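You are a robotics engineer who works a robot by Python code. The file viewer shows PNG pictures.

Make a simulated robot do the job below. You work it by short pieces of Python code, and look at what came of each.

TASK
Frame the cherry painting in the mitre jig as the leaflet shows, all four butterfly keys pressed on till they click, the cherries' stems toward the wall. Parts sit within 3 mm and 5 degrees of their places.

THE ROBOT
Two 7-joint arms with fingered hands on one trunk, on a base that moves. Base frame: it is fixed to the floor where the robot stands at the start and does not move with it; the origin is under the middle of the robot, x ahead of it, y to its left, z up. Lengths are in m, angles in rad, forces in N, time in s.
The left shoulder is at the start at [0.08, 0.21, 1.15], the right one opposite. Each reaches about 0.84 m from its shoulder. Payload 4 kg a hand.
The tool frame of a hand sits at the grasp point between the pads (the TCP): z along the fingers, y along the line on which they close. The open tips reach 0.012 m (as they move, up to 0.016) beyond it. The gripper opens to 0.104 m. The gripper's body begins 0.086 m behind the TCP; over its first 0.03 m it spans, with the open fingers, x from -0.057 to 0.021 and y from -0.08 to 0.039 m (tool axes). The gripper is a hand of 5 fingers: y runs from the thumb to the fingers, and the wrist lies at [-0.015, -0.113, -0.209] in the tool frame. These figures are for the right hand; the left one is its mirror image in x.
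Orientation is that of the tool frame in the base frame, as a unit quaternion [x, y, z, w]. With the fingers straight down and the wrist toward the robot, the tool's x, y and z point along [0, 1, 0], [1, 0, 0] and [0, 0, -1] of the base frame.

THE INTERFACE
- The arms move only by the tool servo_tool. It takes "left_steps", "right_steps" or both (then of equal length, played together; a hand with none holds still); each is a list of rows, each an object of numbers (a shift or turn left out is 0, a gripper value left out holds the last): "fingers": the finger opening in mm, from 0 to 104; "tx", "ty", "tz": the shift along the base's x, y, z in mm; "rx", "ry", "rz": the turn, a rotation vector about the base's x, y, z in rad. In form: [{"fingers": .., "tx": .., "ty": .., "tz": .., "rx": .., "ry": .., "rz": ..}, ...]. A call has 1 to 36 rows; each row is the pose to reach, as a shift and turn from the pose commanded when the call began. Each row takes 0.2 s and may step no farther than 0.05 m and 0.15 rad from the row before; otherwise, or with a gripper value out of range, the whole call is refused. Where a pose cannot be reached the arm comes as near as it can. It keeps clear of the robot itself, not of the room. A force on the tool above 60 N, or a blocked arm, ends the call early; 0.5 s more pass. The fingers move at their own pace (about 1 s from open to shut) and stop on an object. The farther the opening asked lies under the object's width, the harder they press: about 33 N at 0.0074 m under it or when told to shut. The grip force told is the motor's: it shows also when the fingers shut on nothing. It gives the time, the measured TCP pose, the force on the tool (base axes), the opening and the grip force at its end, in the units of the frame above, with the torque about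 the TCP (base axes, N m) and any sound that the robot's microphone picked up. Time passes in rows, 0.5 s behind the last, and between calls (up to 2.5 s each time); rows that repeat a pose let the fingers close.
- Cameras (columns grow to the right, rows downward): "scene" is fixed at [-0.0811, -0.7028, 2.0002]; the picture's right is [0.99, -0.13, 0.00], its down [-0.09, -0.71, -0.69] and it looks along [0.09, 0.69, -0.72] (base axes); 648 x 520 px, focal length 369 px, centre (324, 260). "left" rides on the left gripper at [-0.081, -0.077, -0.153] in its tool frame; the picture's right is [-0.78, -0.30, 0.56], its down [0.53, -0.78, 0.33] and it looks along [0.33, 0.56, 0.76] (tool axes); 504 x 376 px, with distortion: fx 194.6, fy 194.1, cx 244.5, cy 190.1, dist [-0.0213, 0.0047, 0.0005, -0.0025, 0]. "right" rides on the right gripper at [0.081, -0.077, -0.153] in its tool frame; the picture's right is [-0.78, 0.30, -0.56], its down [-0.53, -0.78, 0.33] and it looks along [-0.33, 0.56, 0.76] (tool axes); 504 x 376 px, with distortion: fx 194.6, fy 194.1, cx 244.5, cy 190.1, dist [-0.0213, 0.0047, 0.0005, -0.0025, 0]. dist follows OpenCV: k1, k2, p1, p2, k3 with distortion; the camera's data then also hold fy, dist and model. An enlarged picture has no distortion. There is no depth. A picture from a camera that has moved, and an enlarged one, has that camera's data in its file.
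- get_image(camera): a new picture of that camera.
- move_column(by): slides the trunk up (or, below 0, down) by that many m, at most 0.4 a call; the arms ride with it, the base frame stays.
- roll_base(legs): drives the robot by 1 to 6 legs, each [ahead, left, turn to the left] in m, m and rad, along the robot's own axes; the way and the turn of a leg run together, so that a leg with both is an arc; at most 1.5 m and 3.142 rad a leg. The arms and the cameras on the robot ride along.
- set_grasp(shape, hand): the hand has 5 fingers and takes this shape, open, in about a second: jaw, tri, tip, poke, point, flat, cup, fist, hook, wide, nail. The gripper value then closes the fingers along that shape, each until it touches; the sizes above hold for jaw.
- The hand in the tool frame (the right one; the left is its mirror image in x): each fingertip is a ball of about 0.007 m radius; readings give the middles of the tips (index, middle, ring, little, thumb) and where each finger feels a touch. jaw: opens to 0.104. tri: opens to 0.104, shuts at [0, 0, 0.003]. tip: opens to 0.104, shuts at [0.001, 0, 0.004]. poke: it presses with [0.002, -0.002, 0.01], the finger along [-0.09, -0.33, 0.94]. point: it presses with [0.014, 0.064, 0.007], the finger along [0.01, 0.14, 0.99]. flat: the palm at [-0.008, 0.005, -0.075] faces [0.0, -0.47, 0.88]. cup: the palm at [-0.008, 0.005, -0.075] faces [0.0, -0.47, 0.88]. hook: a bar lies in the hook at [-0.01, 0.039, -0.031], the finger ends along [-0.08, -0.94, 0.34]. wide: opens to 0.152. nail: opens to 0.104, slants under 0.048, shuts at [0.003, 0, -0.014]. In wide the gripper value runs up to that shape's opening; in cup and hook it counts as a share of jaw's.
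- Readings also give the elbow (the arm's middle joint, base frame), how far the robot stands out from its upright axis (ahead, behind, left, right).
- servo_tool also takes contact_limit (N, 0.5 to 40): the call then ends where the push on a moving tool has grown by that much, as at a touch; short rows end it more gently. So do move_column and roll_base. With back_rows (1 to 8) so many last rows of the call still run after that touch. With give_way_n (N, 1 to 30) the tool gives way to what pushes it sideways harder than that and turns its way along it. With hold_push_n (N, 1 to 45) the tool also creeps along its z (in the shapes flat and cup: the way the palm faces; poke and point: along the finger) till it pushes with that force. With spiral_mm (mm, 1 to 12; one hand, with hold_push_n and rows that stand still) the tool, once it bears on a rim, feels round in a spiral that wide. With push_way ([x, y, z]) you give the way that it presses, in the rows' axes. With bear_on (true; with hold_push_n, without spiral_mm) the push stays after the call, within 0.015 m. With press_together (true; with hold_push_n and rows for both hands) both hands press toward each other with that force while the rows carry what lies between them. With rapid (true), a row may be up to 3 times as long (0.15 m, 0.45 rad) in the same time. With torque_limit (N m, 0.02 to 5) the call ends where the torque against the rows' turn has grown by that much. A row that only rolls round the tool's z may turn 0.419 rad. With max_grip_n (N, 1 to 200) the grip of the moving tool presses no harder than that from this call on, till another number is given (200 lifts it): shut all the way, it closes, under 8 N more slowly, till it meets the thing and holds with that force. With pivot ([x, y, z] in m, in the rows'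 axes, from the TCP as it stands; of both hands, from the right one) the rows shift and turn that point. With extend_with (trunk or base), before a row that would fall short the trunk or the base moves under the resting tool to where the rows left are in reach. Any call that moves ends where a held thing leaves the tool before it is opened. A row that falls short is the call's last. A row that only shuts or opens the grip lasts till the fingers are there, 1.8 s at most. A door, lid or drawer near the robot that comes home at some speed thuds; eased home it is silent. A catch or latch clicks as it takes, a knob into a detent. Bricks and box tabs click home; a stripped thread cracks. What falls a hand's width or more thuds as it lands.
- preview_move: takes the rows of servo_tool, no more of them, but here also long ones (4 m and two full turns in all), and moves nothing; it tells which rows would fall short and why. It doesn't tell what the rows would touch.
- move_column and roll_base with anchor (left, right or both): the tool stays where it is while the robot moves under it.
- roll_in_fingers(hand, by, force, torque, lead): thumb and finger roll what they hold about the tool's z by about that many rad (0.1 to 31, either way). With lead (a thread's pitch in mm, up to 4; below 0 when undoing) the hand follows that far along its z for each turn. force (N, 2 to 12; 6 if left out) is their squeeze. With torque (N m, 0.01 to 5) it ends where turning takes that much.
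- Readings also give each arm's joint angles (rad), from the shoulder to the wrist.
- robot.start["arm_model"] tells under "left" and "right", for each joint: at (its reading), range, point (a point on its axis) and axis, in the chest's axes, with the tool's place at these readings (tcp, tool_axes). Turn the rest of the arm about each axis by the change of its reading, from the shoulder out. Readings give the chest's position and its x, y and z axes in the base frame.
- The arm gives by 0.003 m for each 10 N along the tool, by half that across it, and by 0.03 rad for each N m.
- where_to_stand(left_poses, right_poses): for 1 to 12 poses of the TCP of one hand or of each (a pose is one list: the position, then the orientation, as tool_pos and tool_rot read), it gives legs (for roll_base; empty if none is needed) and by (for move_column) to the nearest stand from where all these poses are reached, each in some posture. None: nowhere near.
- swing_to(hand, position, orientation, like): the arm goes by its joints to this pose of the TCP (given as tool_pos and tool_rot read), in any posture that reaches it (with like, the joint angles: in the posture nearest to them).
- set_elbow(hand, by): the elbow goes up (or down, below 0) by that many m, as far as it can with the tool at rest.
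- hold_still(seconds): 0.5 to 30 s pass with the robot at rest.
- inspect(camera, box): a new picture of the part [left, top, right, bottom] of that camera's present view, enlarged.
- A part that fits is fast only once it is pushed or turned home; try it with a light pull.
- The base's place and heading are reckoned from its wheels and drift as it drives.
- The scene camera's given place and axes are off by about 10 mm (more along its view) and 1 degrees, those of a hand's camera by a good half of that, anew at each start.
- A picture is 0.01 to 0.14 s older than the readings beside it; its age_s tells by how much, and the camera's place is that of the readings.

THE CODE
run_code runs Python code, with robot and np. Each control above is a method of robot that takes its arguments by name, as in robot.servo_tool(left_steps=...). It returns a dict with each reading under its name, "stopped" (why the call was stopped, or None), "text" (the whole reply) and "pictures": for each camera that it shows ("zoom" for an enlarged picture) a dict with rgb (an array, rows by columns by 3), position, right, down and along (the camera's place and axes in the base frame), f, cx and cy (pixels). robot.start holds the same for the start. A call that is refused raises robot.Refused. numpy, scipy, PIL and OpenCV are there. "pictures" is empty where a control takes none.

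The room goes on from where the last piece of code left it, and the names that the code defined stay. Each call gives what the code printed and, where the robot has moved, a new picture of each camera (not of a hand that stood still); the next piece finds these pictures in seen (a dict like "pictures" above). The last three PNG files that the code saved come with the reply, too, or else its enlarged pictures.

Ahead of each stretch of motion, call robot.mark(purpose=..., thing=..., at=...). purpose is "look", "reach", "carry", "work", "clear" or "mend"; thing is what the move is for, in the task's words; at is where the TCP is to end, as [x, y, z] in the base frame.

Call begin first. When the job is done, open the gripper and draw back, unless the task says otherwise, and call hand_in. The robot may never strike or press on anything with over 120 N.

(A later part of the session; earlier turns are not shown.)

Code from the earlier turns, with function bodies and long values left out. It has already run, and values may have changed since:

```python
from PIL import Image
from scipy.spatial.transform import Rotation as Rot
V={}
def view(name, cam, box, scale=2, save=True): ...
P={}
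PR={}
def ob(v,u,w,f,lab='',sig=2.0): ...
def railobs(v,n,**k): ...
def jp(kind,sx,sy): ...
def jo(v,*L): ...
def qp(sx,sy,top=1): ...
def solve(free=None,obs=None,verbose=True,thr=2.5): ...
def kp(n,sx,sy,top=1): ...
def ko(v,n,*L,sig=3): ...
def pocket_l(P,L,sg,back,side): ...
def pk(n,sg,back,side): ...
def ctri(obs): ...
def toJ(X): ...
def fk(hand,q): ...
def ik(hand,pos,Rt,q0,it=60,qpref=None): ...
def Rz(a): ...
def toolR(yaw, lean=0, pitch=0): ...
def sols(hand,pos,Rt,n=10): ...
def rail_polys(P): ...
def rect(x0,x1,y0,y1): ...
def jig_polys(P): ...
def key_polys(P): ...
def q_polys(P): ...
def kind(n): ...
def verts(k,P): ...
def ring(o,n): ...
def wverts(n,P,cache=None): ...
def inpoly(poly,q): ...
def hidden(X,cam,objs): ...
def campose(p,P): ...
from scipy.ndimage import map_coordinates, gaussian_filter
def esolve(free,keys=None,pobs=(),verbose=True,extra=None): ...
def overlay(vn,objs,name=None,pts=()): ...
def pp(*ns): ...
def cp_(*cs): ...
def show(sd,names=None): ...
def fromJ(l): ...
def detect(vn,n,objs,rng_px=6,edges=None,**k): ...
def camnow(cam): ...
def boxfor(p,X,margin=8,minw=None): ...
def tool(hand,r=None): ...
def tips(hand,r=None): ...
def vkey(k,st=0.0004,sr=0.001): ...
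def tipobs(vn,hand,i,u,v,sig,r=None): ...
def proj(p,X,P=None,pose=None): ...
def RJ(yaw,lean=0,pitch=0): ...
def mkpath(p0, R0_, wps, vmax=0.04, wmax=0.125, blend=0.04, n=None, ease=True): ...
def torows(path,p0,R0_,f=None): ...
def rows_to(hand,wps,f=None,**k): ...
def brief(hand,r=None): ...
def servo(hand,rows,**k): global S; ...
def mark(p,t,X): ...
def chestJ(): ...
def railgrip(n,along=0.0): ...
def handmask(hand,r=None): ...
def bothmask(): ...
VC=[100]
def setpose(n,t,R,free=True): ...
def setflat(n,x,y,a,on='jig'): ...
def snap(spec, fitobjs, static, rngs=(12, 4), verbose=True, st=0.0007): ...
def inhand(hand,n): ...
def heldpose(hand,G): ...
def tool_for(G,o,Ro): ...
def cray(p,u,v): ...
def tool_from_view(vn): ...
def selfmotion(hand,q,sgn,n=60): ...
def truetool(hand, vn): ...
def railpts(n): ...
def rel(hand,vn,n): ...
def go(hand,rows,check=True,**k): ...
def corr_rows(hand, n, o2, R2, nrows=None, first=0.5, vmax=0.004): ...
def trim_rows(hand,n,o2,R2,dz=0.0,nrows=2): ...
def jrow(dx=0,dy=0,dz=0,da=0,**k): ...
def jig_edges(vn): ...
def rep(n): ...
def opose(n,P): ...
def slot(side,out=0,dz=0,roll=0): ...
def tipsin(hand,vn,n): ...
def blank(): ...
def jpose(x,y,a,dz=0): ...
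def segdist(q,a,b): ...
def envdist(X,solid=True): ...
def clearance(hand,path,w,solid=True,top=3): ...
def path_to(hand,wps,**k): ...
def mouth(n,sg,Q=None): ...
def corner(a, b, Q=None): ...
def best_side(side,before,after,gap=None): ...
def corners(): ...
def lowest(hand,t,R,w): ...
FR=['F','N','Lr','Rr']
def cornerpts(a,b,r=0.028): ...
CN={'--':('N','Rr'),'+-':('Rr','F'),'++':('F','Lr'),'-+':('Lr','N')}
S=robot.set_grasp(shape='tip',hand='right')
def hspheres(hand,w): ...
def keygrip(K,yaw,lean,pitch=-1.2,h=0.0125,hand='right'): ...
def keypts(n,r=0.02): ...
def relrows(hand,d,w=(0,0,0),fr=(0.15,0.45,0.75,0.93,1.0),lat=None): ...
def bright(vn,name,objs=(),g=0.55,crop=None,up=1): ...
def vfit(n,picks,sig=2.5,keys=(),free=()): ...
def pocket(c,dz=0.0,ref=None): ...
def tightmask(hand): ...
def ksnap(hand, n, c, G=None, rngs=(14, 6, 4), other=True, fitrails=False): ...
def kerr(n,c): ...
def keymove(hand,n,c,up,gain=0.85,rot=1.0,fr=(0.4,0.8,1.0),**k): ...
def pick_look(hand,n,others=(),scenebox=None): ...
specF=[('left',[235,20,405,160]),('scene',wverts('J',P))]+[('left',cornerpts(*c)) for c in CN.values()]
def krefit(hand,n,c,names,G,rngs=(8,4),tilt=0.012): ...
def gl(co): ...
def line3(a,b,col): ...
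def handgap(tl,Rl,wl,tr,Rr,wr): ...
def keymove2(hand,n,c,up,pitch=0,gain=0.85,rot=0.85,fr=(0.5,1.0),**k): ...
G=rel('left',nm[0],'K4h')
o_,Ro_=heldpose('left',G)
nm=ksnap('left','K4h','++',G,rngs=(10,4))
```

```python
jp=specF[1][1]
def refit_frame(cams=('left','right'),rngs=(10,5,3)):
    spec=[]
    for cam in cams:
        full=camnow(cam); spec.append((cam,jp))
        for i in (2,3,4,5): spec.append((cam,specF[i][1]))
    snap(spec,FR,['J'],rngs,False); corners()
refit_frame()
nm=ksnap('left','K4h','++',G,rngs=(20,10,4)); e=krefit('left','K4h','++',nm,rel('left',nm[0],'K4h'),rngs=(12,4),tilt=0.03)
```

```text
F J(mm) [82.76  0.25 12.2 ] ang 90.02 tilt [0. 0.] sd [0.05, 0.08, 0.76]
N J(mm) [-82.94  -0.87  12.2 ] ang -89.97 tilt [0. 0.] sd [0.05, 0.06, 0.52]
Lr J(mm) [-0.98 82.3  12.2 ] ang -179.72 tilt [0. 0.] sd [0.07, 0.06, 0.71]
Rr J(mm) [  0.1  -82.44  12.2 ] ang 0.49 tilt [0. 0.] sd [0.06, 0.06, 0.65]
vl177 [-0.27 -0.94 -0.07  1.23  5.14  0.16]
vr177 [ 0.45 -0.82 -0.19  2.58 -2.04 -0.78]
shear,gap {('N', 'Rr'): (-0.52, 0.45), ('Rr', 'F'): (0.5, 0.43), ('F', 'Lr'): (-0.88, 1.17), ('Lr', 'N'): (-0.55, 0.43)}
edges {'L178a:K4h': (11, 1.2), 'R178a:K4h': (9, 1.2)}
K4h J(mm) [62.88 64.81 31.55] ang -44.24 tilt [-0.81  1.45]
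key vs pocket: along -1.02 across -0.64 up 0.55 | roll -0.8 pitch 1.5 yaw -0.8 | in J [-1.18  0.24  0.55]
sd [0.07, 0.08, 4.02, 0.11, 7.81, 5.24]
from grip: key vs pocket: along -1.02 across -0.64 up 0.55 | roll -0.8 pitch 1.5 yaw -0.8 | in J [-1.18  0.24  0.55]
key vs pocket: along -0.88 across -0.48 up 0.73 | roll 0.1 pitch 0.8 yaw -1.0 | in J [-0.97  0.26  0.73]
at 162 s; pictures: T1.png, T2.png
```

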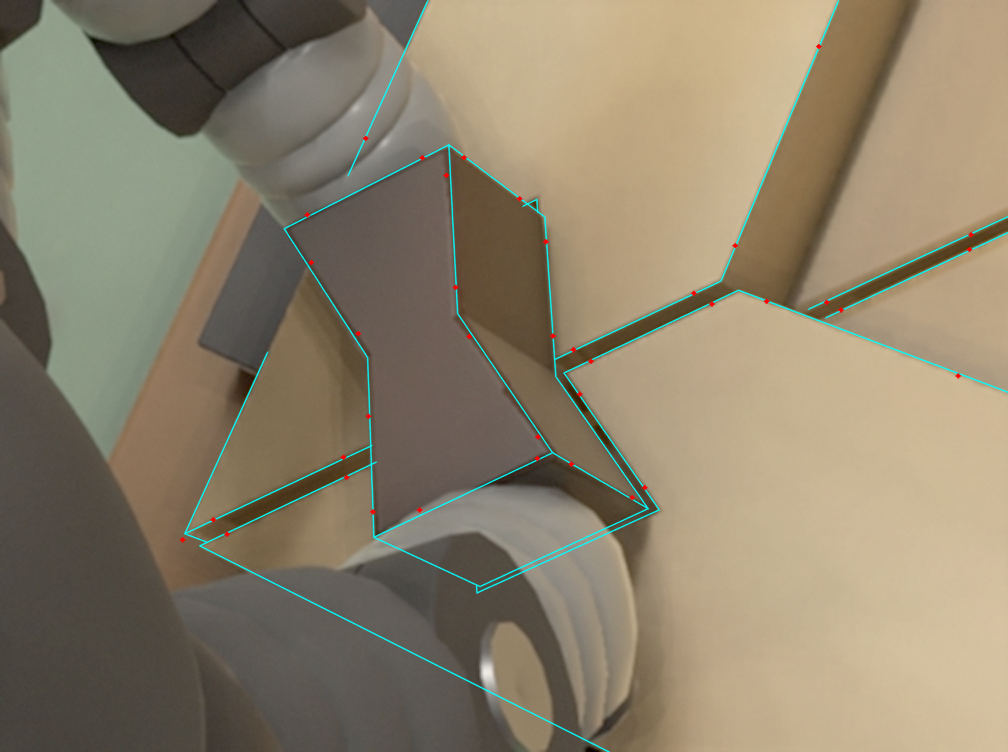

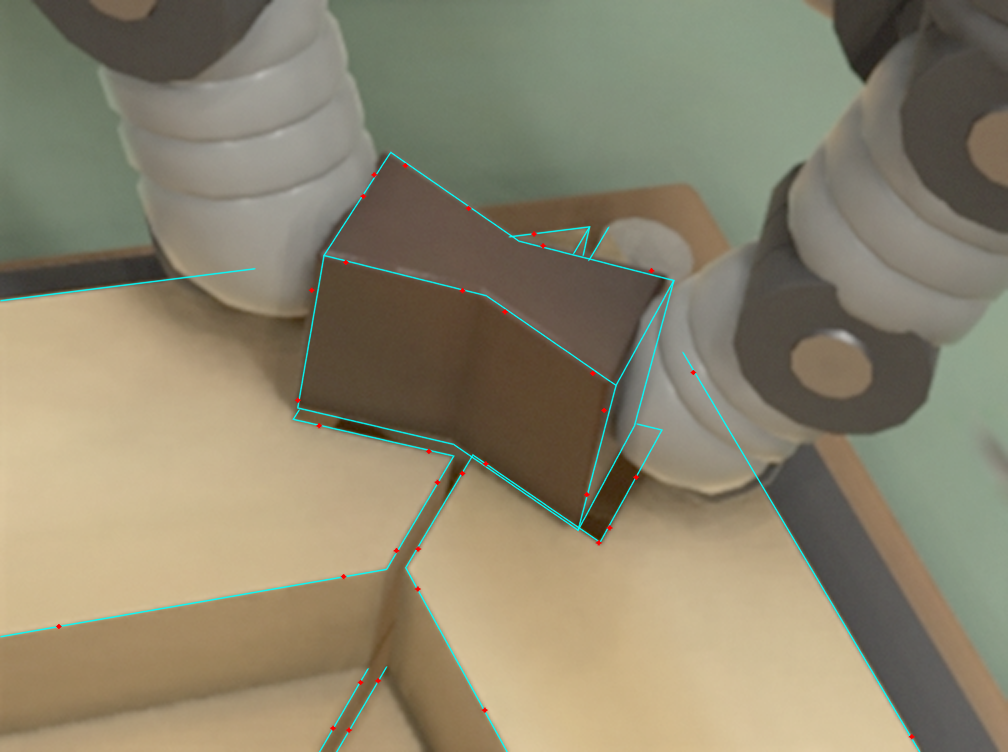

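```python
G=rel('left',nm[0],'K4h')
o_,Ro_=opose('K4h',P); t_,R_=tool('left'); w=Ro_@np.array([0,np.radians(-1.8),0]); dR=Rot.from_rotvec(w).as_matrix(); dp=(dR@(t_-o_)-(t_-o_))*1000
def prow(dx,dy,dz,u=1.0,da=0):
    r=jrow(dx,dy,dz,da); r['tx']+=float(dp[0]*u); r['ty']+=float(dp[1]*u); r['tz']+=float(dp[2]*u); r['rx']=float(w[0]*u); r['ry']=float(w[1]*u); r['rz']+=float(w[2]*u); return r
mark('work','butterfly key',t_+[0.0015,0,-0.001])
servo('left',[prow(0,0,-0.6),prow(0.2,0,-1.2),prow(1.0,-0.1,-1.2),prow(1.8,-0.2,-1.2)])
o_,Ro_=heldpose('left',G); setpose('K4h',o_,Ro_)
refit_frame(rngs=(14,6,3))
nm=ksnap('left','K4h','++',G,rngs=(16,8,4)); e=krefit('left','K4h','++',nm,rel('left',nm[0],'K4h'),rngs=(12,4),tilt=0.03)
```

```text
left stop: None | J [0.0645 0.0679 0.0458] yaw -43.01 z [-0.062 -0.116 -0.991] F [-0.9, -1.4, 0.4] M [0.0, 0.0, -0.03] w 0.018 gf 6.2 t 163.3
    left_fingertips: [[0.0002, 0.0162, 0.0041], [0.0082, -0.0021, -0.0575], [0.0267, -0.0049, -0.0667], [0.0367, -0.0061, -0.0706], [0.0001, -0.0172, 0.0027]]
    left_touch: [[0.0003, 0.0113, 0.0041], -, -, -, [0.0002, -0.0106, 0.0034]]
    left_joint angles: [1.107, 0.216, -1.251, 1.546, 0.716, -1.129, -0.672]
    left_elbow: [0.2265, 0.4519, 1.0161]
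    left joints allow a turn about the tool's z of: [2.793, -2.094]
F J(mm) [82.72  0.34 12.2 ] ang 90.08 tilt [0. 0.] sd [0.05, 0.08, 0.78]
N J(mm) [-82.85  -0.79  12.2 ] ang -89.98 tilt [0. 0.] sd [0.05, 0.06, 0.53]
Lr J(mm) [-0.99 82.31 12.2 ] ang -179.52 tilt [0. 0.] sd [0.08, 0.06, 0.87]
Rr J(mm) [  0.16 -82.33  12.2 ] ang 0.48 tilt [0. 0.] sd [0.06, 0.06, 0.66]
vr179 [ 0.49 -0.41 -0.24  1.64 -1.51 -0.77]
vl179 [-0.17 -0.71 -0.13 -0.9   2.31  0.22]
shear,gap {('N', 'Rr'): (-0.54, 0.41), ('Rr', 'F'): (0.49, 0.39), ('F', 'Lr'): (-0.65, 1.17), ('Lr', 'N'): (-0.37, 0.18)}
edges {'L180a:K4h': (11, 1.0), 'R180a:K4h': (10, 1.6)}
K4h J(mm) [64.03 64.19 30.67] ang -44.58 tilt [-4.35 -0.47]
key vs pocket: along 0.37 across -0.38 up -0.32 | roll -4.4 pitch -0.4 yaw -0.9 | in J [ 0.   -0.53 -0.32]
sd [0.07, 0.07, 3.75, 0.09, 5.16, 4.94]
from grip: key vs pocket: along 0.37 across -0.38 up -0.32 | roll -4.4 pitch -0.4 yaw -0.9 | in J [ 0.   -0.53 -0.32]
key vs pocket: along 0.55 across 0.58 up -0.35 | roll -1.1 pitch -1.3 yaw 0.1 | in J [ 0.8   0.04 -0.35]
at 163 s; pictures: scene, T1.png, T2.png
```

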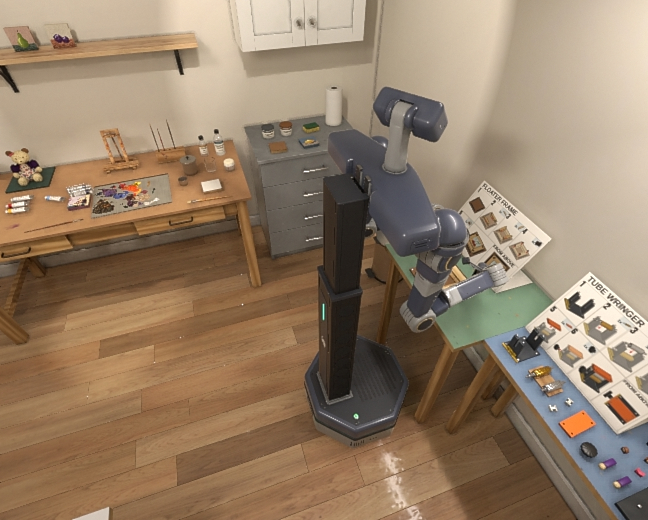

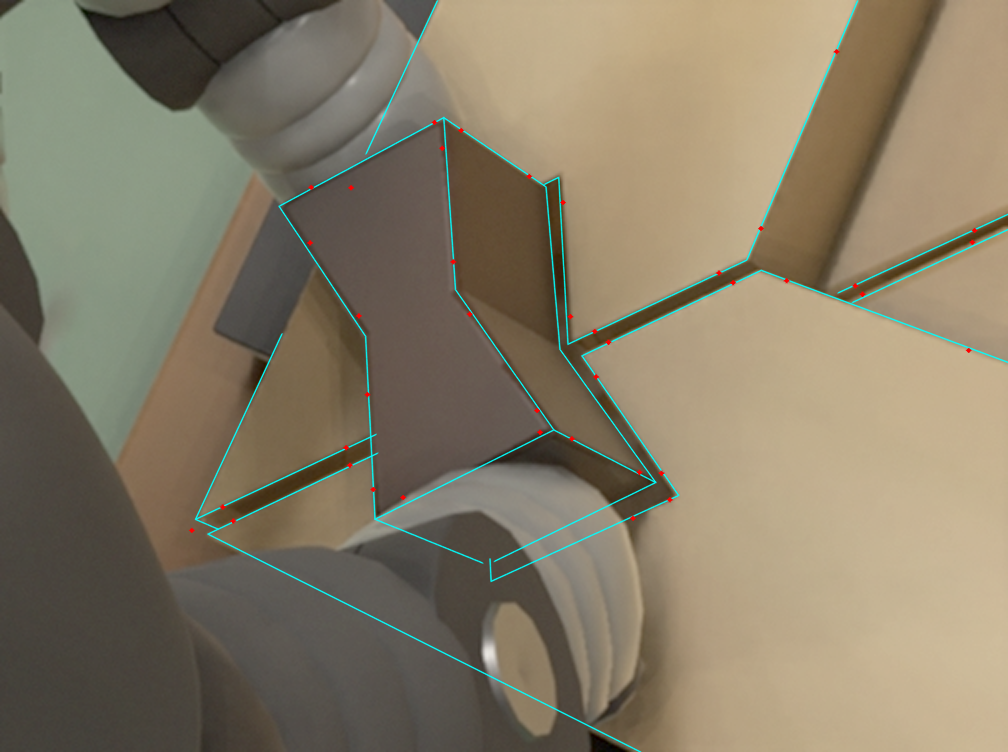

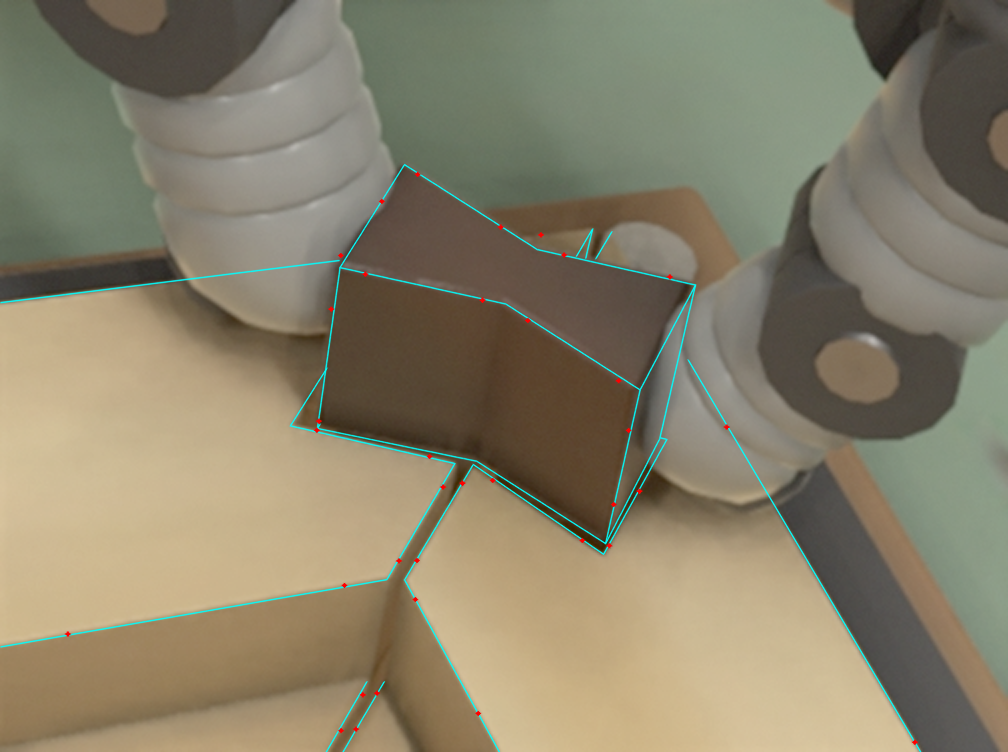

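```python
bright(nm[0],'T1',[],g=0.5); bright(nm[2],'T2',[],g=0.5)
for vn,crop,out in ((nm[0],(230,70,350,260),'T1.png'),(nm[2],(130,70,370,300),'T2.png')):
    a_=(255*(V[vn]['rgb']/255.)**0.5).astype(np.uint8); im=Image.fromarray(a_).crop(crop); im.resize((im.width*4,im.height*4),Image.BICUBIC).save(out)
```

```text
at 163 s; pictures: T1.png, T2.png
```

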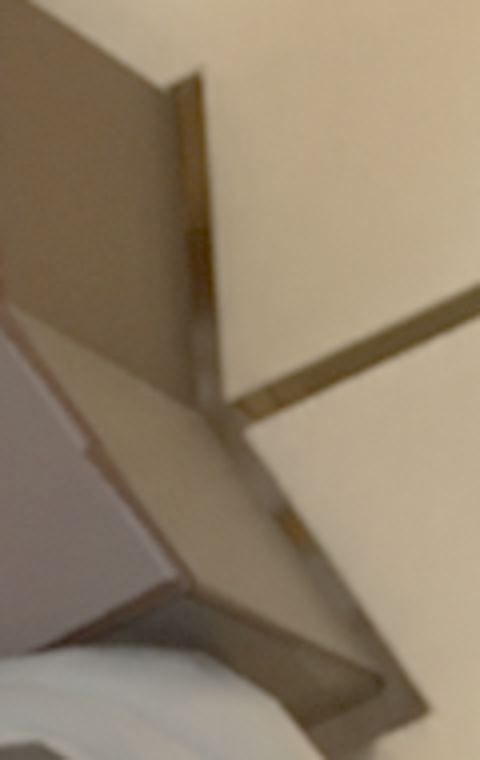

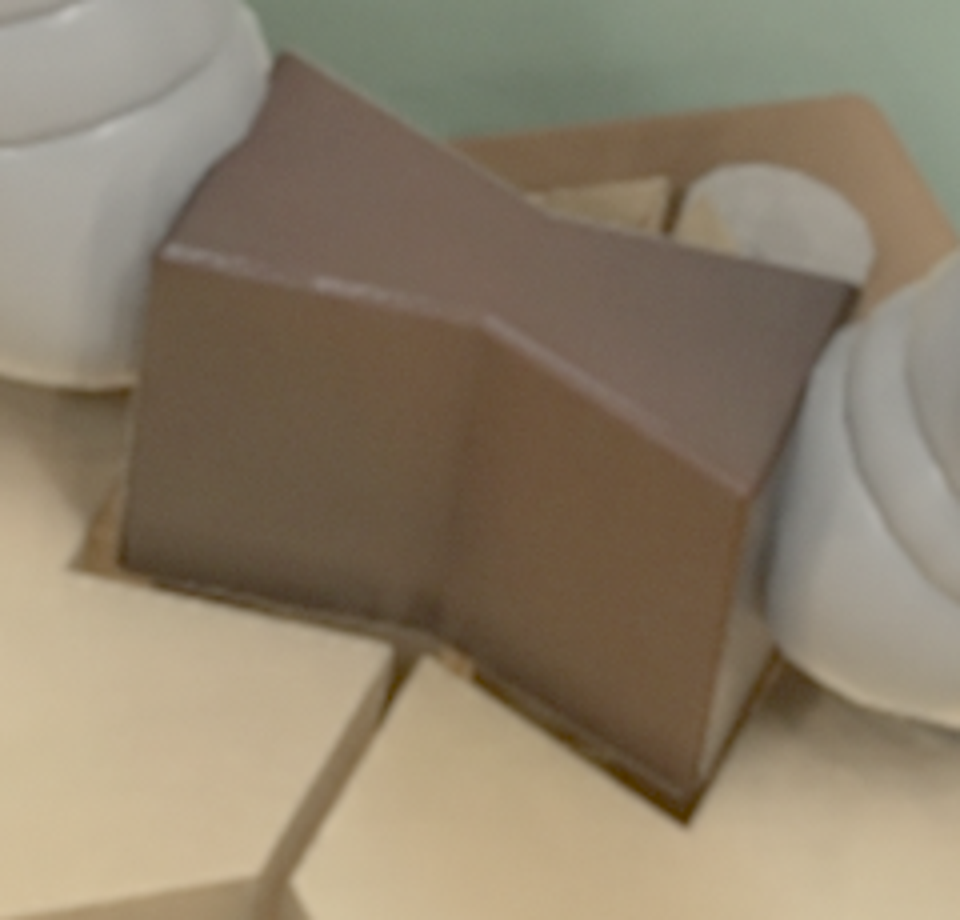

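```python
G=rel('left',nm[0],'K4h')
o_,Ro_=opose('K4h',P); t_,R_=tool('left'); t_=truetool('left',nm[0])[0]
w=Ro_@np.array([np.radians(0.6),np.radians(4.5),0]); dR=Rot.from_rotvec(w).as_matrix(); dp=(dR@(t_-o_)-(t_-o_))*1000; print(Rz(-P['J_a'])@dp)
servo('left',[prow(-0.2,-0.15,0.1,0.5),prow(-0.4,-0.2,0,1),prow(-0.4,-0.2,-0.4,1)])
o_,Ro_=heldpose('left',G); setpose('K4h',o_,Ro_)
nm=ksnap('left','K4h','++',G,rngs=(12,6,4)); e=krefit('left','K4h','++',nm,G,rngs=(16,8,4),tilt=0.03)
```

```text
[ 0.765  -0.9511  0.0655]
left stop: None | J [0.0667 0.0664 0.0438] yaw -42.85 z [-0.106 -0.061 -0.992] F [-0.3, 0.8, 0.4] M [-0.02, -0.03, -0.02] w 0.018 gf 6.5 t 164.3
    left_fingertips: [[0.0002, 0.0162, 0.0041], [0.0082, -0.0021, -0.0575], [0.0267, -0.0049, -0.0667], [0.0367, -0.0061, -0.0706], [0.0001, -0.0172, 0.0027]]
    left_touch: [[0.0, 0.011, 0.0038], -, -, -, [0.0006, -0.0106, 0.0033]]
    left_joint angles: [1.012, 0.281, -1.248, 1.539, 0.672, -1.15, -0.546]
    left_elbow: [0.2399, 0.4704, 1.018]
    left joints allow a turn about the tool's z of: [2.618, -3.142]
edges {'L181a:K4h': (9, 1.1), 'R181a:K4h': (9, 1.0)}
K4h J(mm) [64.67 64.28 30.36] ang -43.72 tilt [0.66 2.4 ]
key vs pocket: along 0.76 across 0.12 up -0.64 | roll 0.7 pitch 2.4 yaw -0.0 | in J [ 0.64 -0.44 -0.64]
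sd [0.09, 0.08, 4.4, 0.08, 6.71, 6.15]
from grip: key vs pocket: along 0.86 across -0.06 up -0.90 | roll -0.5 pitch 2.7 yaw 0.1 | in J [ 0.58 -0.63 -0.9 ]
key vs pocket: along 0.81 across 0.19 up -0.71 | roll 0.8 pitch 2.3 yaw -0.1 | in J [ 0.71 -0.42 -0.71]
at 164 s; pictures: scene, left, T1.png, T2.png
```

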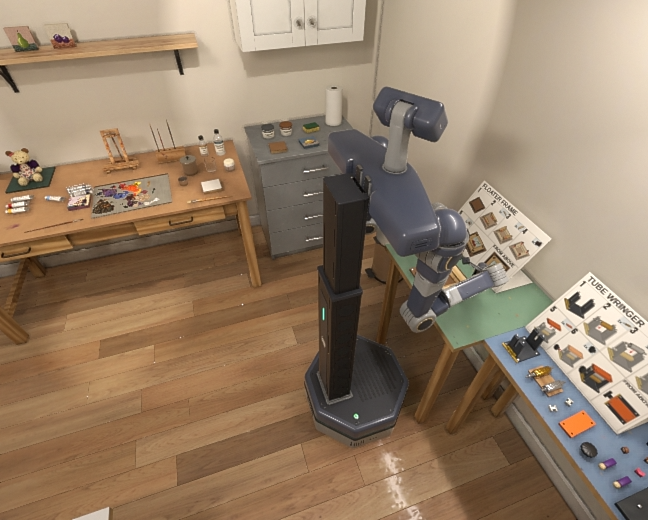

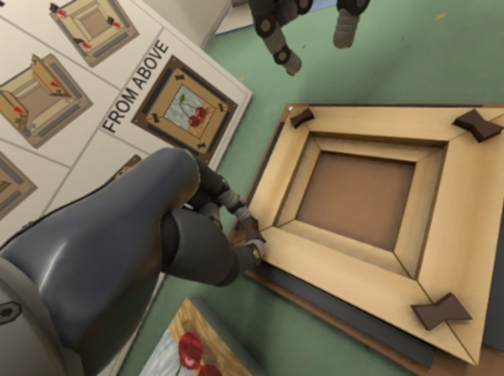

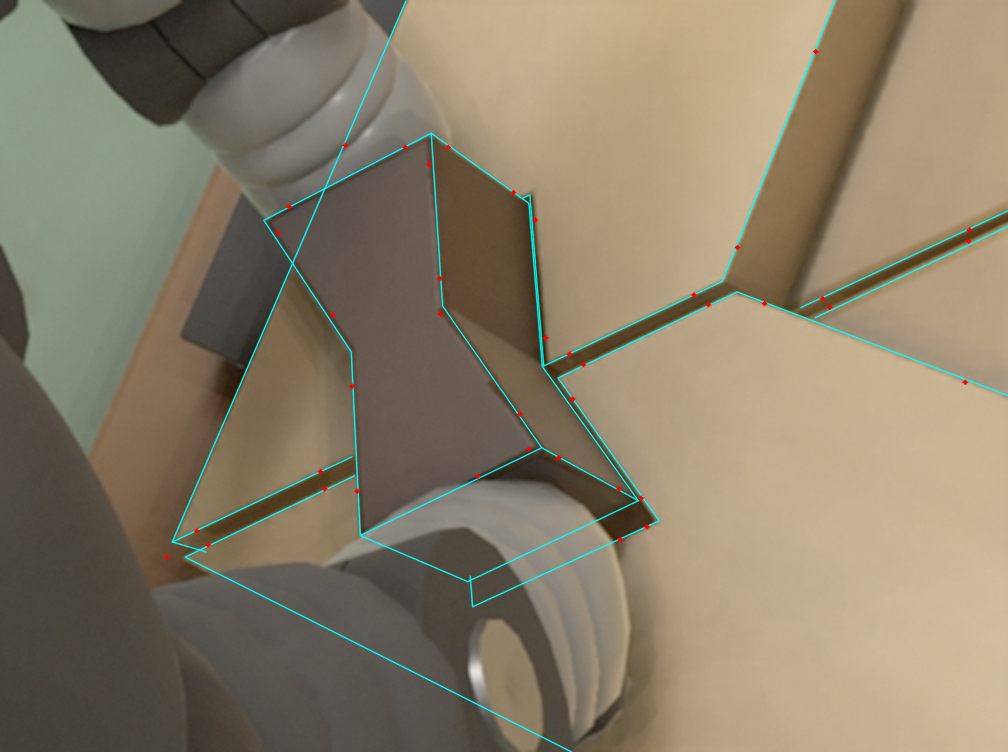

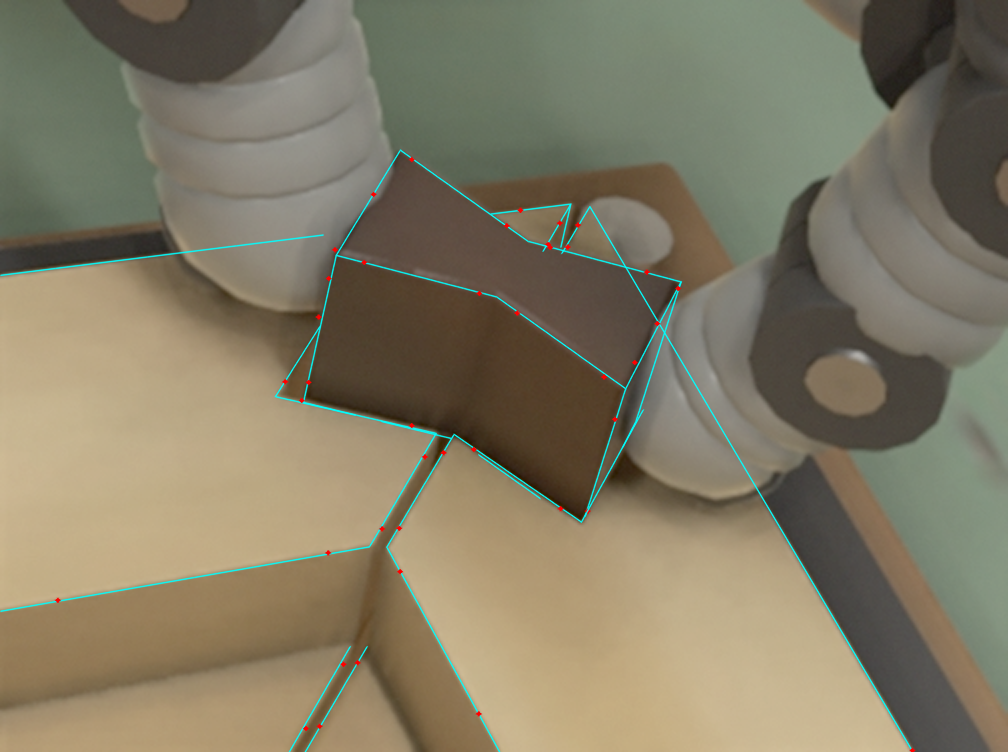

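```python
G=rel('left',nm[0],'K4h')
servo('left',[jrow(-0.6,0.2,0),jrow(-1.2,0.4,-0.3),jrow(-1.3,0.45,-1.0)])
o_,Ro_=heldpose('left',G); setpose('K4h',o_,Ro_)
refit_frame(rngs=(14,6,3))
nm=ksnap('left','K4h','++',G,rngs=(12,6,4)); e=krefit('left','K4h','++',nm,G,rngs=(16,8,4),tilt=0.03)
```

```text
left stop: None | J [0.0644 0.0668 0.0434] yaw -43.10 z [-0.106 -0.061 -0.992] F [0.0, -0.6, 1.5] M [-0.04, -0.03, -0.01] w 0.0182 gf 6.1 t 165.0
    left_fingertips: [[0.0002, 0.0162, 0.0041], [0.0082, -0.0021, -0.0575], [0.0267, -0.0049, -0.0667], [0.0367, -0.0061, -0.0706], [0.0001, -0.0172, 0.0027]]
    left_touch: [[-0.0005, 0.0115, 0.005], -, -, -, [-0.0007, -0.0106, 0.003]]
    left_joint angles: [1.021, 0.276, -1.25, 1.539, 0.672, -1.152, -0.557]
    left_elbow: [0.239, 0.47, 1.0158]
    left joints allow a turn about the tool's z of: [2.618, -3.142]
F J(mm) [82.79  0.25 12.2 ] ang 89.99 tilt [0. 0.] sd [0.05, 0.07, 0.72]
N J(mm) [-82.95  -0.7   12.2 ] ang -89.98 tilt [0. 0.] sd [0.05, 0.06, 0.53]
Lr J(mm) [-0.43 82.5  12.2 ] ang -179.64 tilt [0. 0.] sd [0.06, 0.05, 0.66]
Rr J(mm) [  0.09 -82.3   12.2 ] ang 0.42 tilt [0. 0.] sd [0.07, 0.05, 0.62]
vl182 [ 0.23 -1.84  0.33  2.57  1.82  0.2 ]
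vr182 [ 0.24 -0.53 -0.17  2.   -2.41 -1.22]
shear,gap {('N', 'Rr'): (-0.58, 0.45), ('Rr', 'F'): (0.53, 0.39), ('F', 'Lr'): (-0.33, 1.01), ('Lr', 'N'): (-0.09, 0.77)}
edges {'L183a:K4h': (10, 1.8), 'R183a:K4h': (9, 0.7)}
K4h J(mm) [64.09 64.83 29.43] ang -43.94 tilt [0.57 2.08]
key vs pocket: along -0.29 across -0.13 up -1.57 | roll 0.6 pitch 2.1 yaw 0.4 | in J [-0.3   0.11 -1.57]
sd [0.07, 0.09, 5.29, 0.09, 6.42, 5.98]
from grip: key vs pocket: along -0.22 across 0.08 up -1.75 | roll 0.6 pitch 2.4 yaw 0.3 | in J [-0.1   0.21 -1.75]
key vs pocket: along -0.38 across 0.06 up -1.49 | roll 1.6 pitch 2.6 yaw 0.4 | in J [-0.23  0.31 -1.49]
at 165 s; pictures: scene, T1.png, T2.png
```

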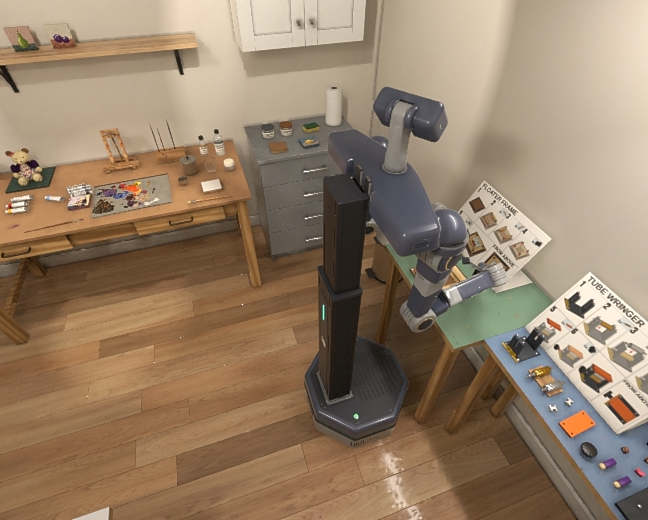

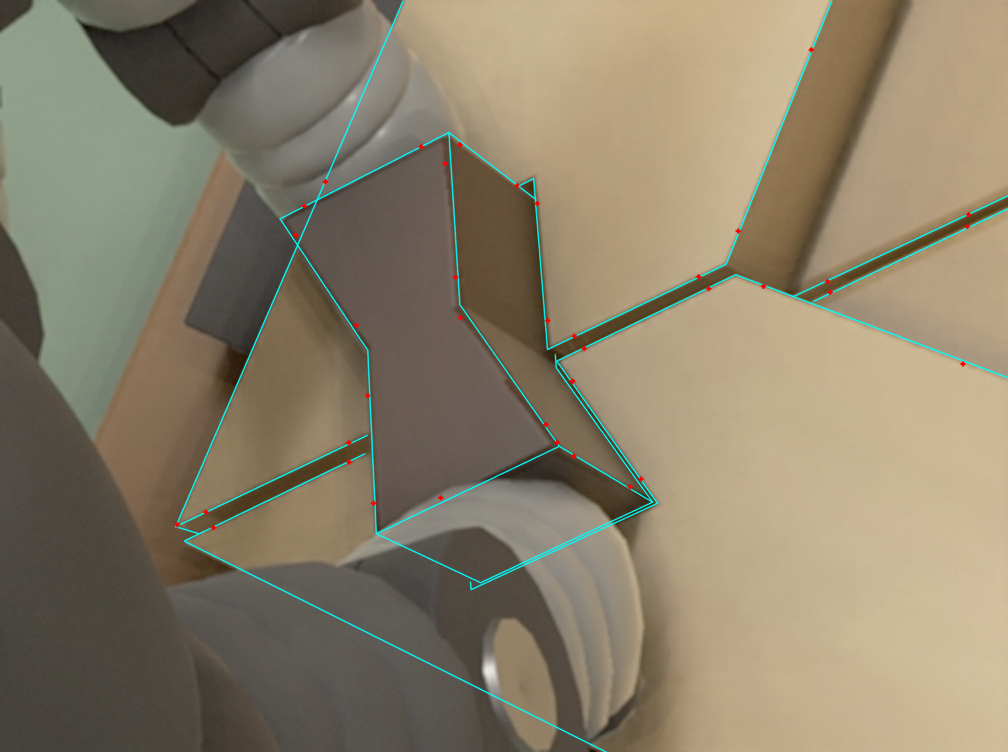

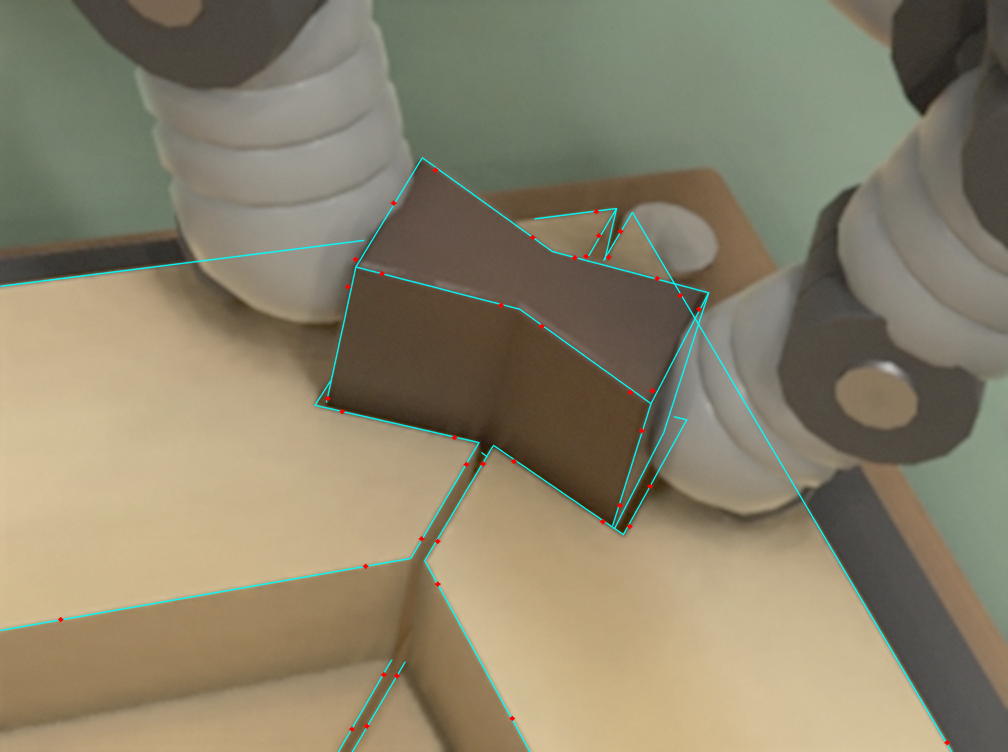

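```python
mark('clear','butterfly key',tool('left')[0])
servo('left',[jrow(0,0,0,fingers=23),jrow(0,0,0.6,fingers=28)])
nm=ksnap('left','K4h','++',None,rngs=(4,))
bright(nm[0],'T1',[],g=0.6); bright(nm[2],'T2',[],g=0.6)
```

```text
left stop: None | J [0.0648 0.0674 0.0436] yaw -42.84 z [-0.104 -0.061 -0.993] F [0.1, -0.2, 2.7] M [0.0, -0.04, 0.01] w 0.0299 gf 0.0 t 166.5
    left_fingertips: [[0.0001, 0.0222, 0.0037], [0.0082, -0.0021, -0.0575], [0.0267, -0.0049, -0.0667], [0.0367, -0.0061, -0.0706], [-0.0004, -0.0227, 0.0036]]
    left_touch: [[-0.0023, 0.0235, 0.0115], -, -, -, -]
    left_joint angles: [1.021, 0.276, -1.248, 1.539, 0.672, -1.152, -0.557]
    left_elbow: [0.2359, 0.4691, 1.0179]
    left joints allow a turn about the tool's z of: [2.618, -3.142]
edges {'L184a:K4h': (7, 1.3), 'R184a:K4h': (6, 1.3)}
K4h J(mm) [63.66 65.   29.48] ang -42.89 tilt [0.52 5.21]
key vs pocket: along -0.72 across -0.30 up -1.51 | roll 0.5 pitch 5.2 yaw 1.4 | in J [-0.72  0.29 -1.51]
sd [0.1, 0.09, 5.52, 0.23, 11.0, 8.24]
at 167 s; pictures: scene, left, T1.png, T2.png
```

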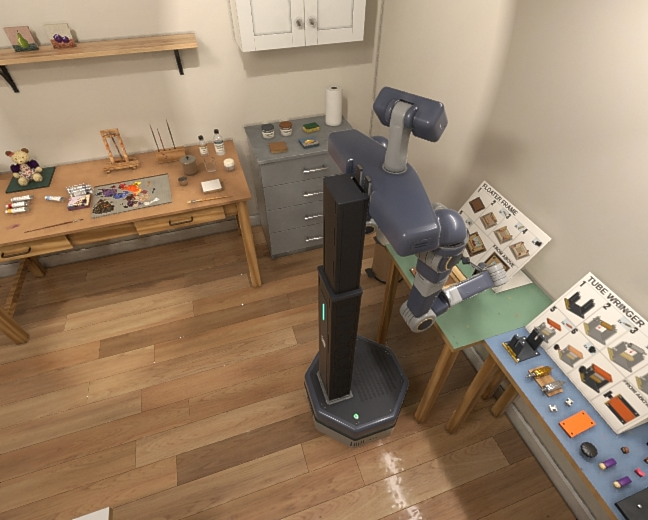

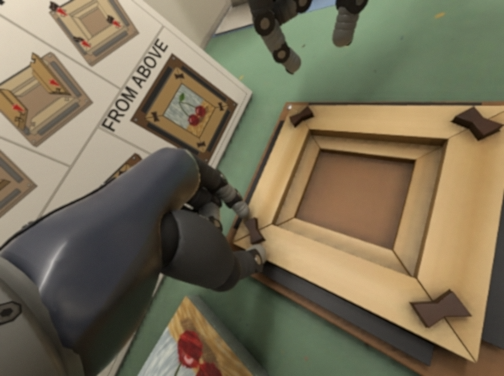

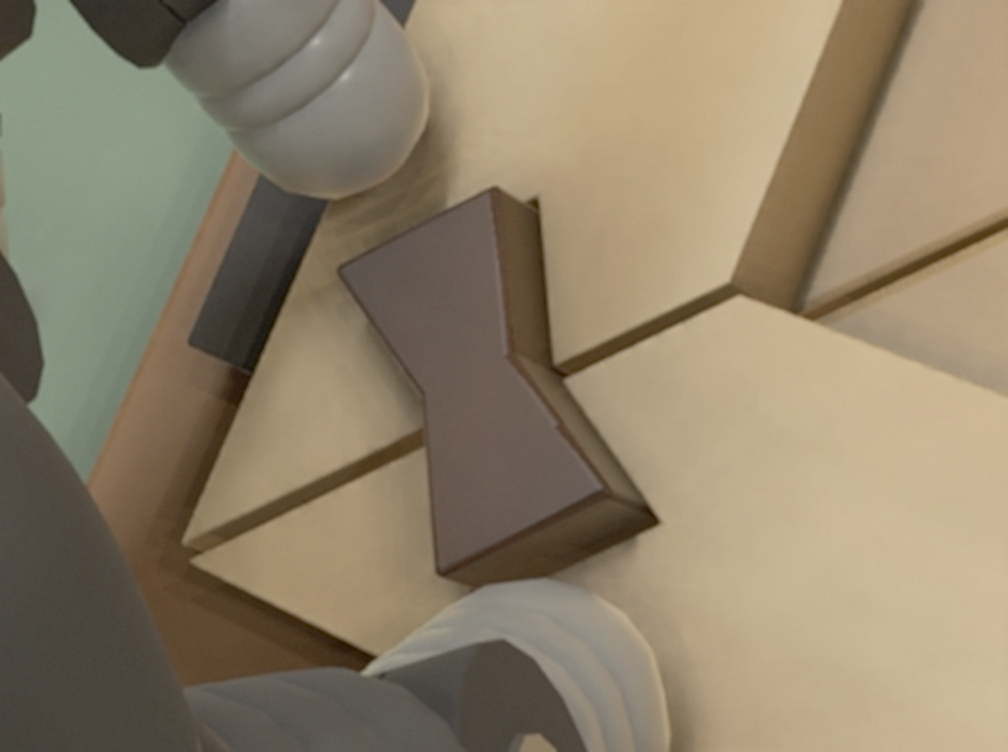

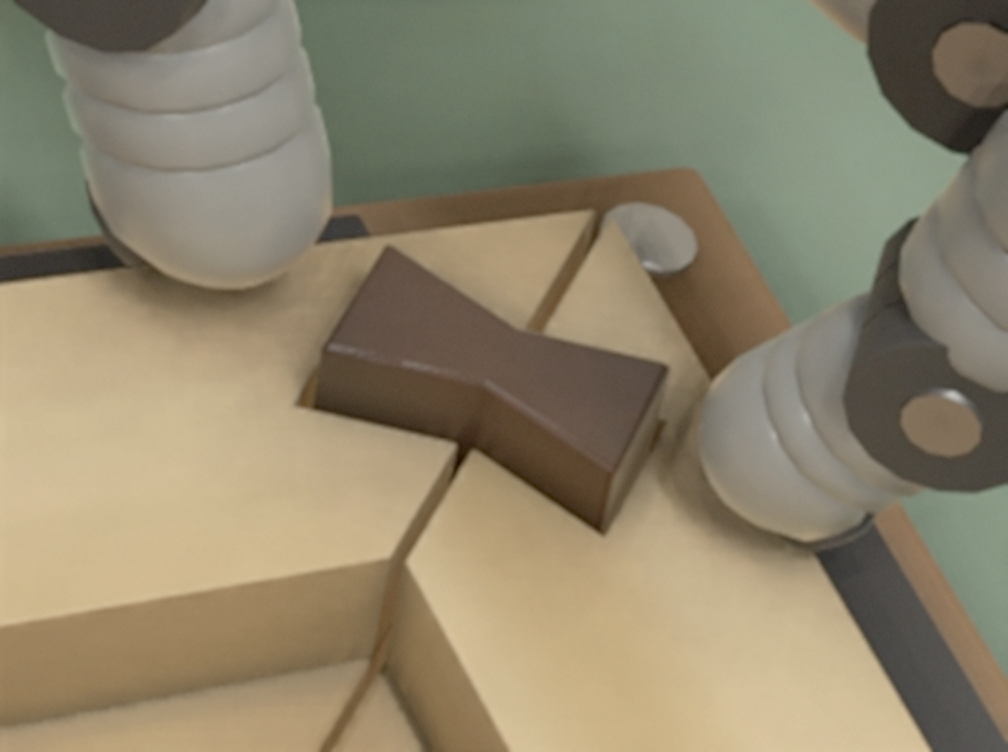

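```python
PR['K4h_rx']=(0,0.03); PR['K4h_ry']=(0,0.03)
vfit('K4h',{nm[0]:{2:(495,187),3:(338,270),4:(424,394),5:(439,573),0:(606,491),1:(510,355)},nm[2]:{0:(325,350),1:(482,384),2:(611,471),3:(669,366),4:(527,331),5:(389,247)}})
kerr('K4h','++'); PLACED=['K1p','K3h','K2h','K4h']; KC={'--':'K1p','-+':'K3h','+-':'K2h','++':'K4h'}
refit_frame(rngs=(8,4,3))
rep('Q'); print({k_:round(v_*1000,2) for k_,v_ in P.items() if k_.startswith('Q') and '_' not in k_})
Rp=RJ(40,5,-12); print((Rz(-P['J_a'])@Rp@np.array([-0.09,-0.33,0.94])).round(2))
PK=np.array([0.002,-0.002,0.01])
def presspose(c,h): return pocket(c)[0]+[0,0,h]-Rp@PK
tr,Rr_=tool('right'); wps=[]
for c in ('+-','++','-+','--'): wps+=[(presspose(c,0.02),Rp),(presspose(c,-0.002),Rp),(presspose(c,0.02),Rp)]
path=path_to('right',wps,blend=0.002,vmax=0.05); print(len(path),robot.preview_move(right_steps=torows(path,tr,Rr_))['text'].split('\n')[0],clearance('right',path,10,top=1))
mark('reach','butterfly key',presspose('+-',0.012))
r_=robot.set_grasp(shape='poke',hand='right'); S.update(r_); print(r_['stopped'],r_['right_fingertips'],r_['right_grip_width'])
```

```text
K4h J(mm) [64.37 64.25 21.29] ang -44.20 tilt [-1.37 -0.02]
res [('2', [0.0, -4.0]), ('3', [-3.0, -2.0]), ('4', [-0.0, 4.0]), ('5', [-2.0, 4.0]), ('0', [4.0, 1.0]), ('1', [1.0, -2.0]), ('0', [-2.0, -2.0]), ('1', [2.0, 1.0]), ('2', [3.0, 1.0]), ('3', [1.0, 2.0]), ('4', [-11.0, 0.0]), ('5', [-1.0, -1.0])] sd [0.23, 0.26, 7.53, 0.16, 16.51, 12.25]
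key vs pocket: along 0.32 across -0.34 up -9.70 | roll -1.4 pitch -0.0 yaw 0.1 | in J [-0.01 -0.47 -9.7 ]
F J(mm) [82.77  0.22 12.2 ] ang 89.96 tilt [0. 0.] sd [0.05, 0.07, 0.68]
N J(mm) [-82.8   -1.01  12.2 ] ang -89.94 tilt [0. 0.] sd [0.05, 0.06, 0.57]
Lr J(mm) [-0.5  82.46 12.2 ] ang -179.57 tilt [0. 0.] sd [0.06, 0.05, 0.63]
Rr J(mm) [ -0.01 -82.27  12.2 ] ang 0.39 tilt [0. 0.] sd [0.06, 0.05, 0.61]
vr185 [-0.2  -0.45 -0.32  2.02 -3.93 -1.67]
vl185 [ 0.14 -1.83  0.94  2.29  0.26  0.07]
shear,gap {('N', 'Rr'): (-0.63, -0.01), ('Rr', 'F'): (0.56, 0.41), ('F', 'Lr'): (-0.33, 1.09), ('Lr', 'N'): (-0.33, 0.8)}
Q J(mm) [ 73.72 211.84   0.  ] ang 81.58 tilt [0. 0.]
{'Qx': 50.98, 'Qy': 50.99, 'QH': 18.57}
[-0.09 -0.09 -0.99]
15 every row is in reach [(86.6, 'leaf1', 'lPIP', 2)]
None [[0.0033, 0.0021, 0.0047], [-0.0093, -0.0042, -0.0459], [-0.0249, -0.0065, -0.049], [-0.0382, -0.0085, -0.0562], [0.011, 0.0007, -0.0377]] 0.0
at 168 s; pictures: scene, right, 826_zoom.png, 827_zoom.png, 828_zoom.png
```

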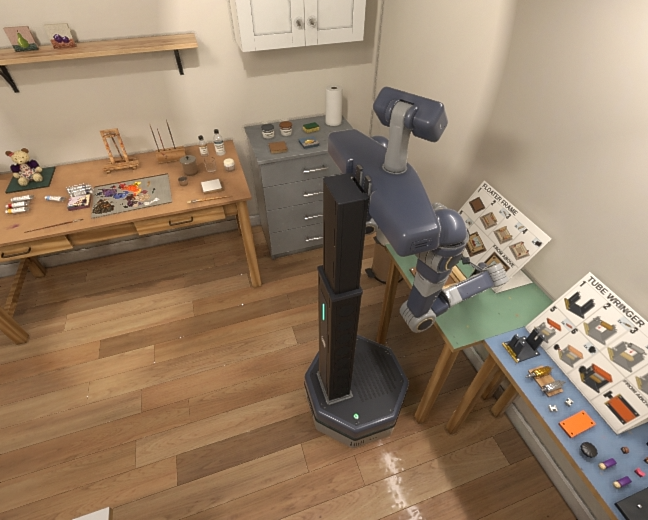

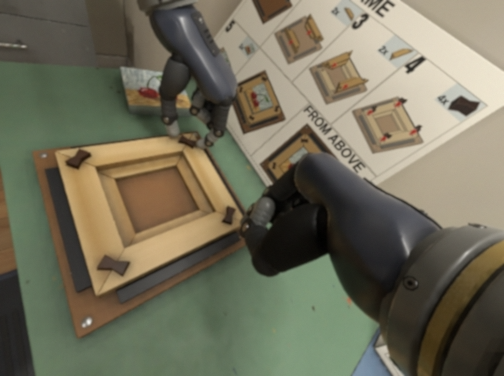

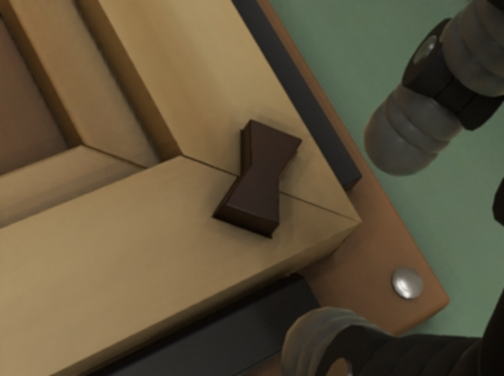

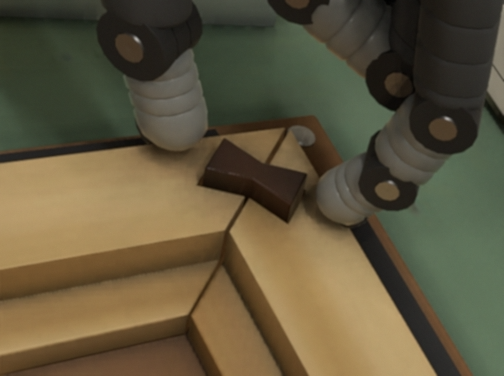

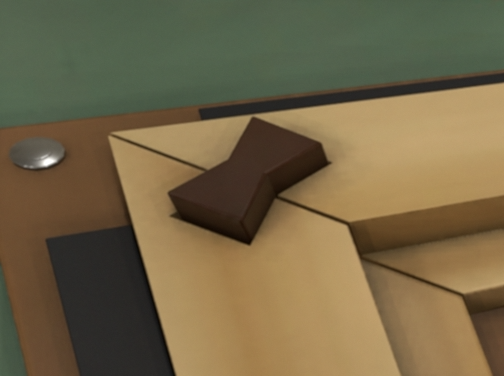

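```python
TC=np.array([0.0033,0.0021,0.0047])
def presspose(c,h): return pocket(c)[0]+[0,0,h+0.007]-Rp@TC     # h: underside of the fingertip over the rails
tr,Rr_=tool('right'); tl,Rl=tool('left')
pr=path_to('right',[(presspose('+-',0.03),Rp),(presspose('+-',0.014),Rp)],blend=0.012,vmax=0.015)
aq=np.degrees(P['Q_a']-P['J_a'])-90
hq,Rq=fromJ((0.062,0.208,0.082)),RJ(aq,0,-1)
pl=path_to('left',[(tl+[0,0,0.035],Rl),(hq,Rq)],blend=0.025,vmax=0.035)
rl=torows(pl,tl,Rl); rr=torows(pr,tr,Rr_); print(len(rl),len(rr),clearance('left',pl,30,top=2))
while len(rr)<len(rl): rr.append(dict(rr[-1]))
while len(rl)<len(rr): rl.append(dict(rl[-1]))
tx=robot.preview_move(left_steps=rl,right_steps=rr)['text'].split('\n')[0]; print(tx); assert 'every row is in reach' in tx
mark('reach','butterfly key',presspose('+-',0.014))
S=robot.servo_tool(left_steps=rl,right_steps=rr); brief('left',S); brief('right',S)
def presslook(c,fitkey=False):
    n=KC[c]; VC[0]+=1; k=VC[0]; v=f'vr{k}'; vkey(v,0.001,0.002); full=camnow('right'); ctr=pocket(c)[0]+[0,0,0.006]; names=[]
    for j,w in enumerate((70,200)):
        vn=f'R{k}{"ab"[j]}'; view(vn,'right',boxfor(full,[ctr],minw=w),save=False); V[vn]['vkey']=v; names.append(vn)
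    V[names[0]]['_g']=gaussian_filter(255*(V[names[0]]['rgb']/255.)**0.55,(0.8,0.8,0))
    mk=bothmask(); objs=['J']+FR+PLACED
    for rp in (14,6,4):
        for vn in names:
            for m in ['J']+FR: detect(vn,m,objs,rp,mask=mk if vn[-1]=='b' else tightmask('right'))
        esolve(cp_(v),keys=[(vn,m) for vn in names for m in ['J']+FR],verbose=False,extra=[])
    t,R=truetool('right',names[0]); tip=t+R@np.array(S['right_fingertips'][0]); X,Rk=pocket(c)
    e=Rz(-P['J_a'])@(tip-X)*1000; print('tip centre vs pocket (J mm)',e.round(1))
    p=V[names[0]]; keep=p['rgb']; p['rgb']=(255*(keep/255.)**0.6).astype(np.uint8); overlay(names[0],[n]+list(CN[c]),'T1',pts=[(tip,0.007)]); p['rgb']=keep
    return names,e
nm,e=presslook('+-')
```

```text
8 6 [(82.2, 'leaf1', 'lPIP', 0), (257.2, 'wall', 'lMCP', 0)]
every row is in reach
left stop: None | J [0.062  0.2087 0.0845] yaw -8.82 z [ 0.01  -0.008 -1.   ] F [0.7, -0.1, 1.0] M [-0.01, -0.02, -0.02] w 0.0256 gf 0.1 t 170.1
    left_fingertips: [[0.0, 0.021, 0.0044], [0.008, -0.004, -0.0476], [0.0255, -0.0074, -0.0566], [0.0363, -0.008, -0.0624], [-0.0004, -0.0227, 0.0036]]
    left_joint angles: [1.422, -0.063, -1.082, 1.812, 0.272, -1.206, -0.532]
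    left_elbow: [0.2119, 0.3637, 1.0101]
    left joints allow a turn about the tool's z of: [3.316, -1.222]
    right joints allow a turn about the tool's z of: [3.491, -2.967]
right stop: None | J [ 0.0641 -0.0691  0.0555] yaw 39.83 z [ 0.102  0.191 -0.976] F [0.4, -0.5, 0.3] M [0.01, -0.01, 0.04] w 0.0 gf 0.1 t 170.1
    right_fingertips: [[0.0034, 0.0005, 0.0031], [-0.0089, -0.0043, -0.0481], [-0.0251, -0.0074, -0.0543], [-0.0385, -0.0093, -0.0623], [0.0058, -0.003, -0.0412]]
    right_joint angles: [-0.412, -0.023, 0.18, 1.618, 0.531, -0.89, -0.625]
    right_elbow: [0.2924, -0.0313, 1.0104]
    left joints allow a turn about the tool's z of: [3.316, -1.222]
    right joints allow a turn about the tool's z of: [3.491, -2.967]
tip centre vs pocket (J mm) [-1.2 -3.  22.1]
at 170 s; pictures: scene, right, left, T1.png
```

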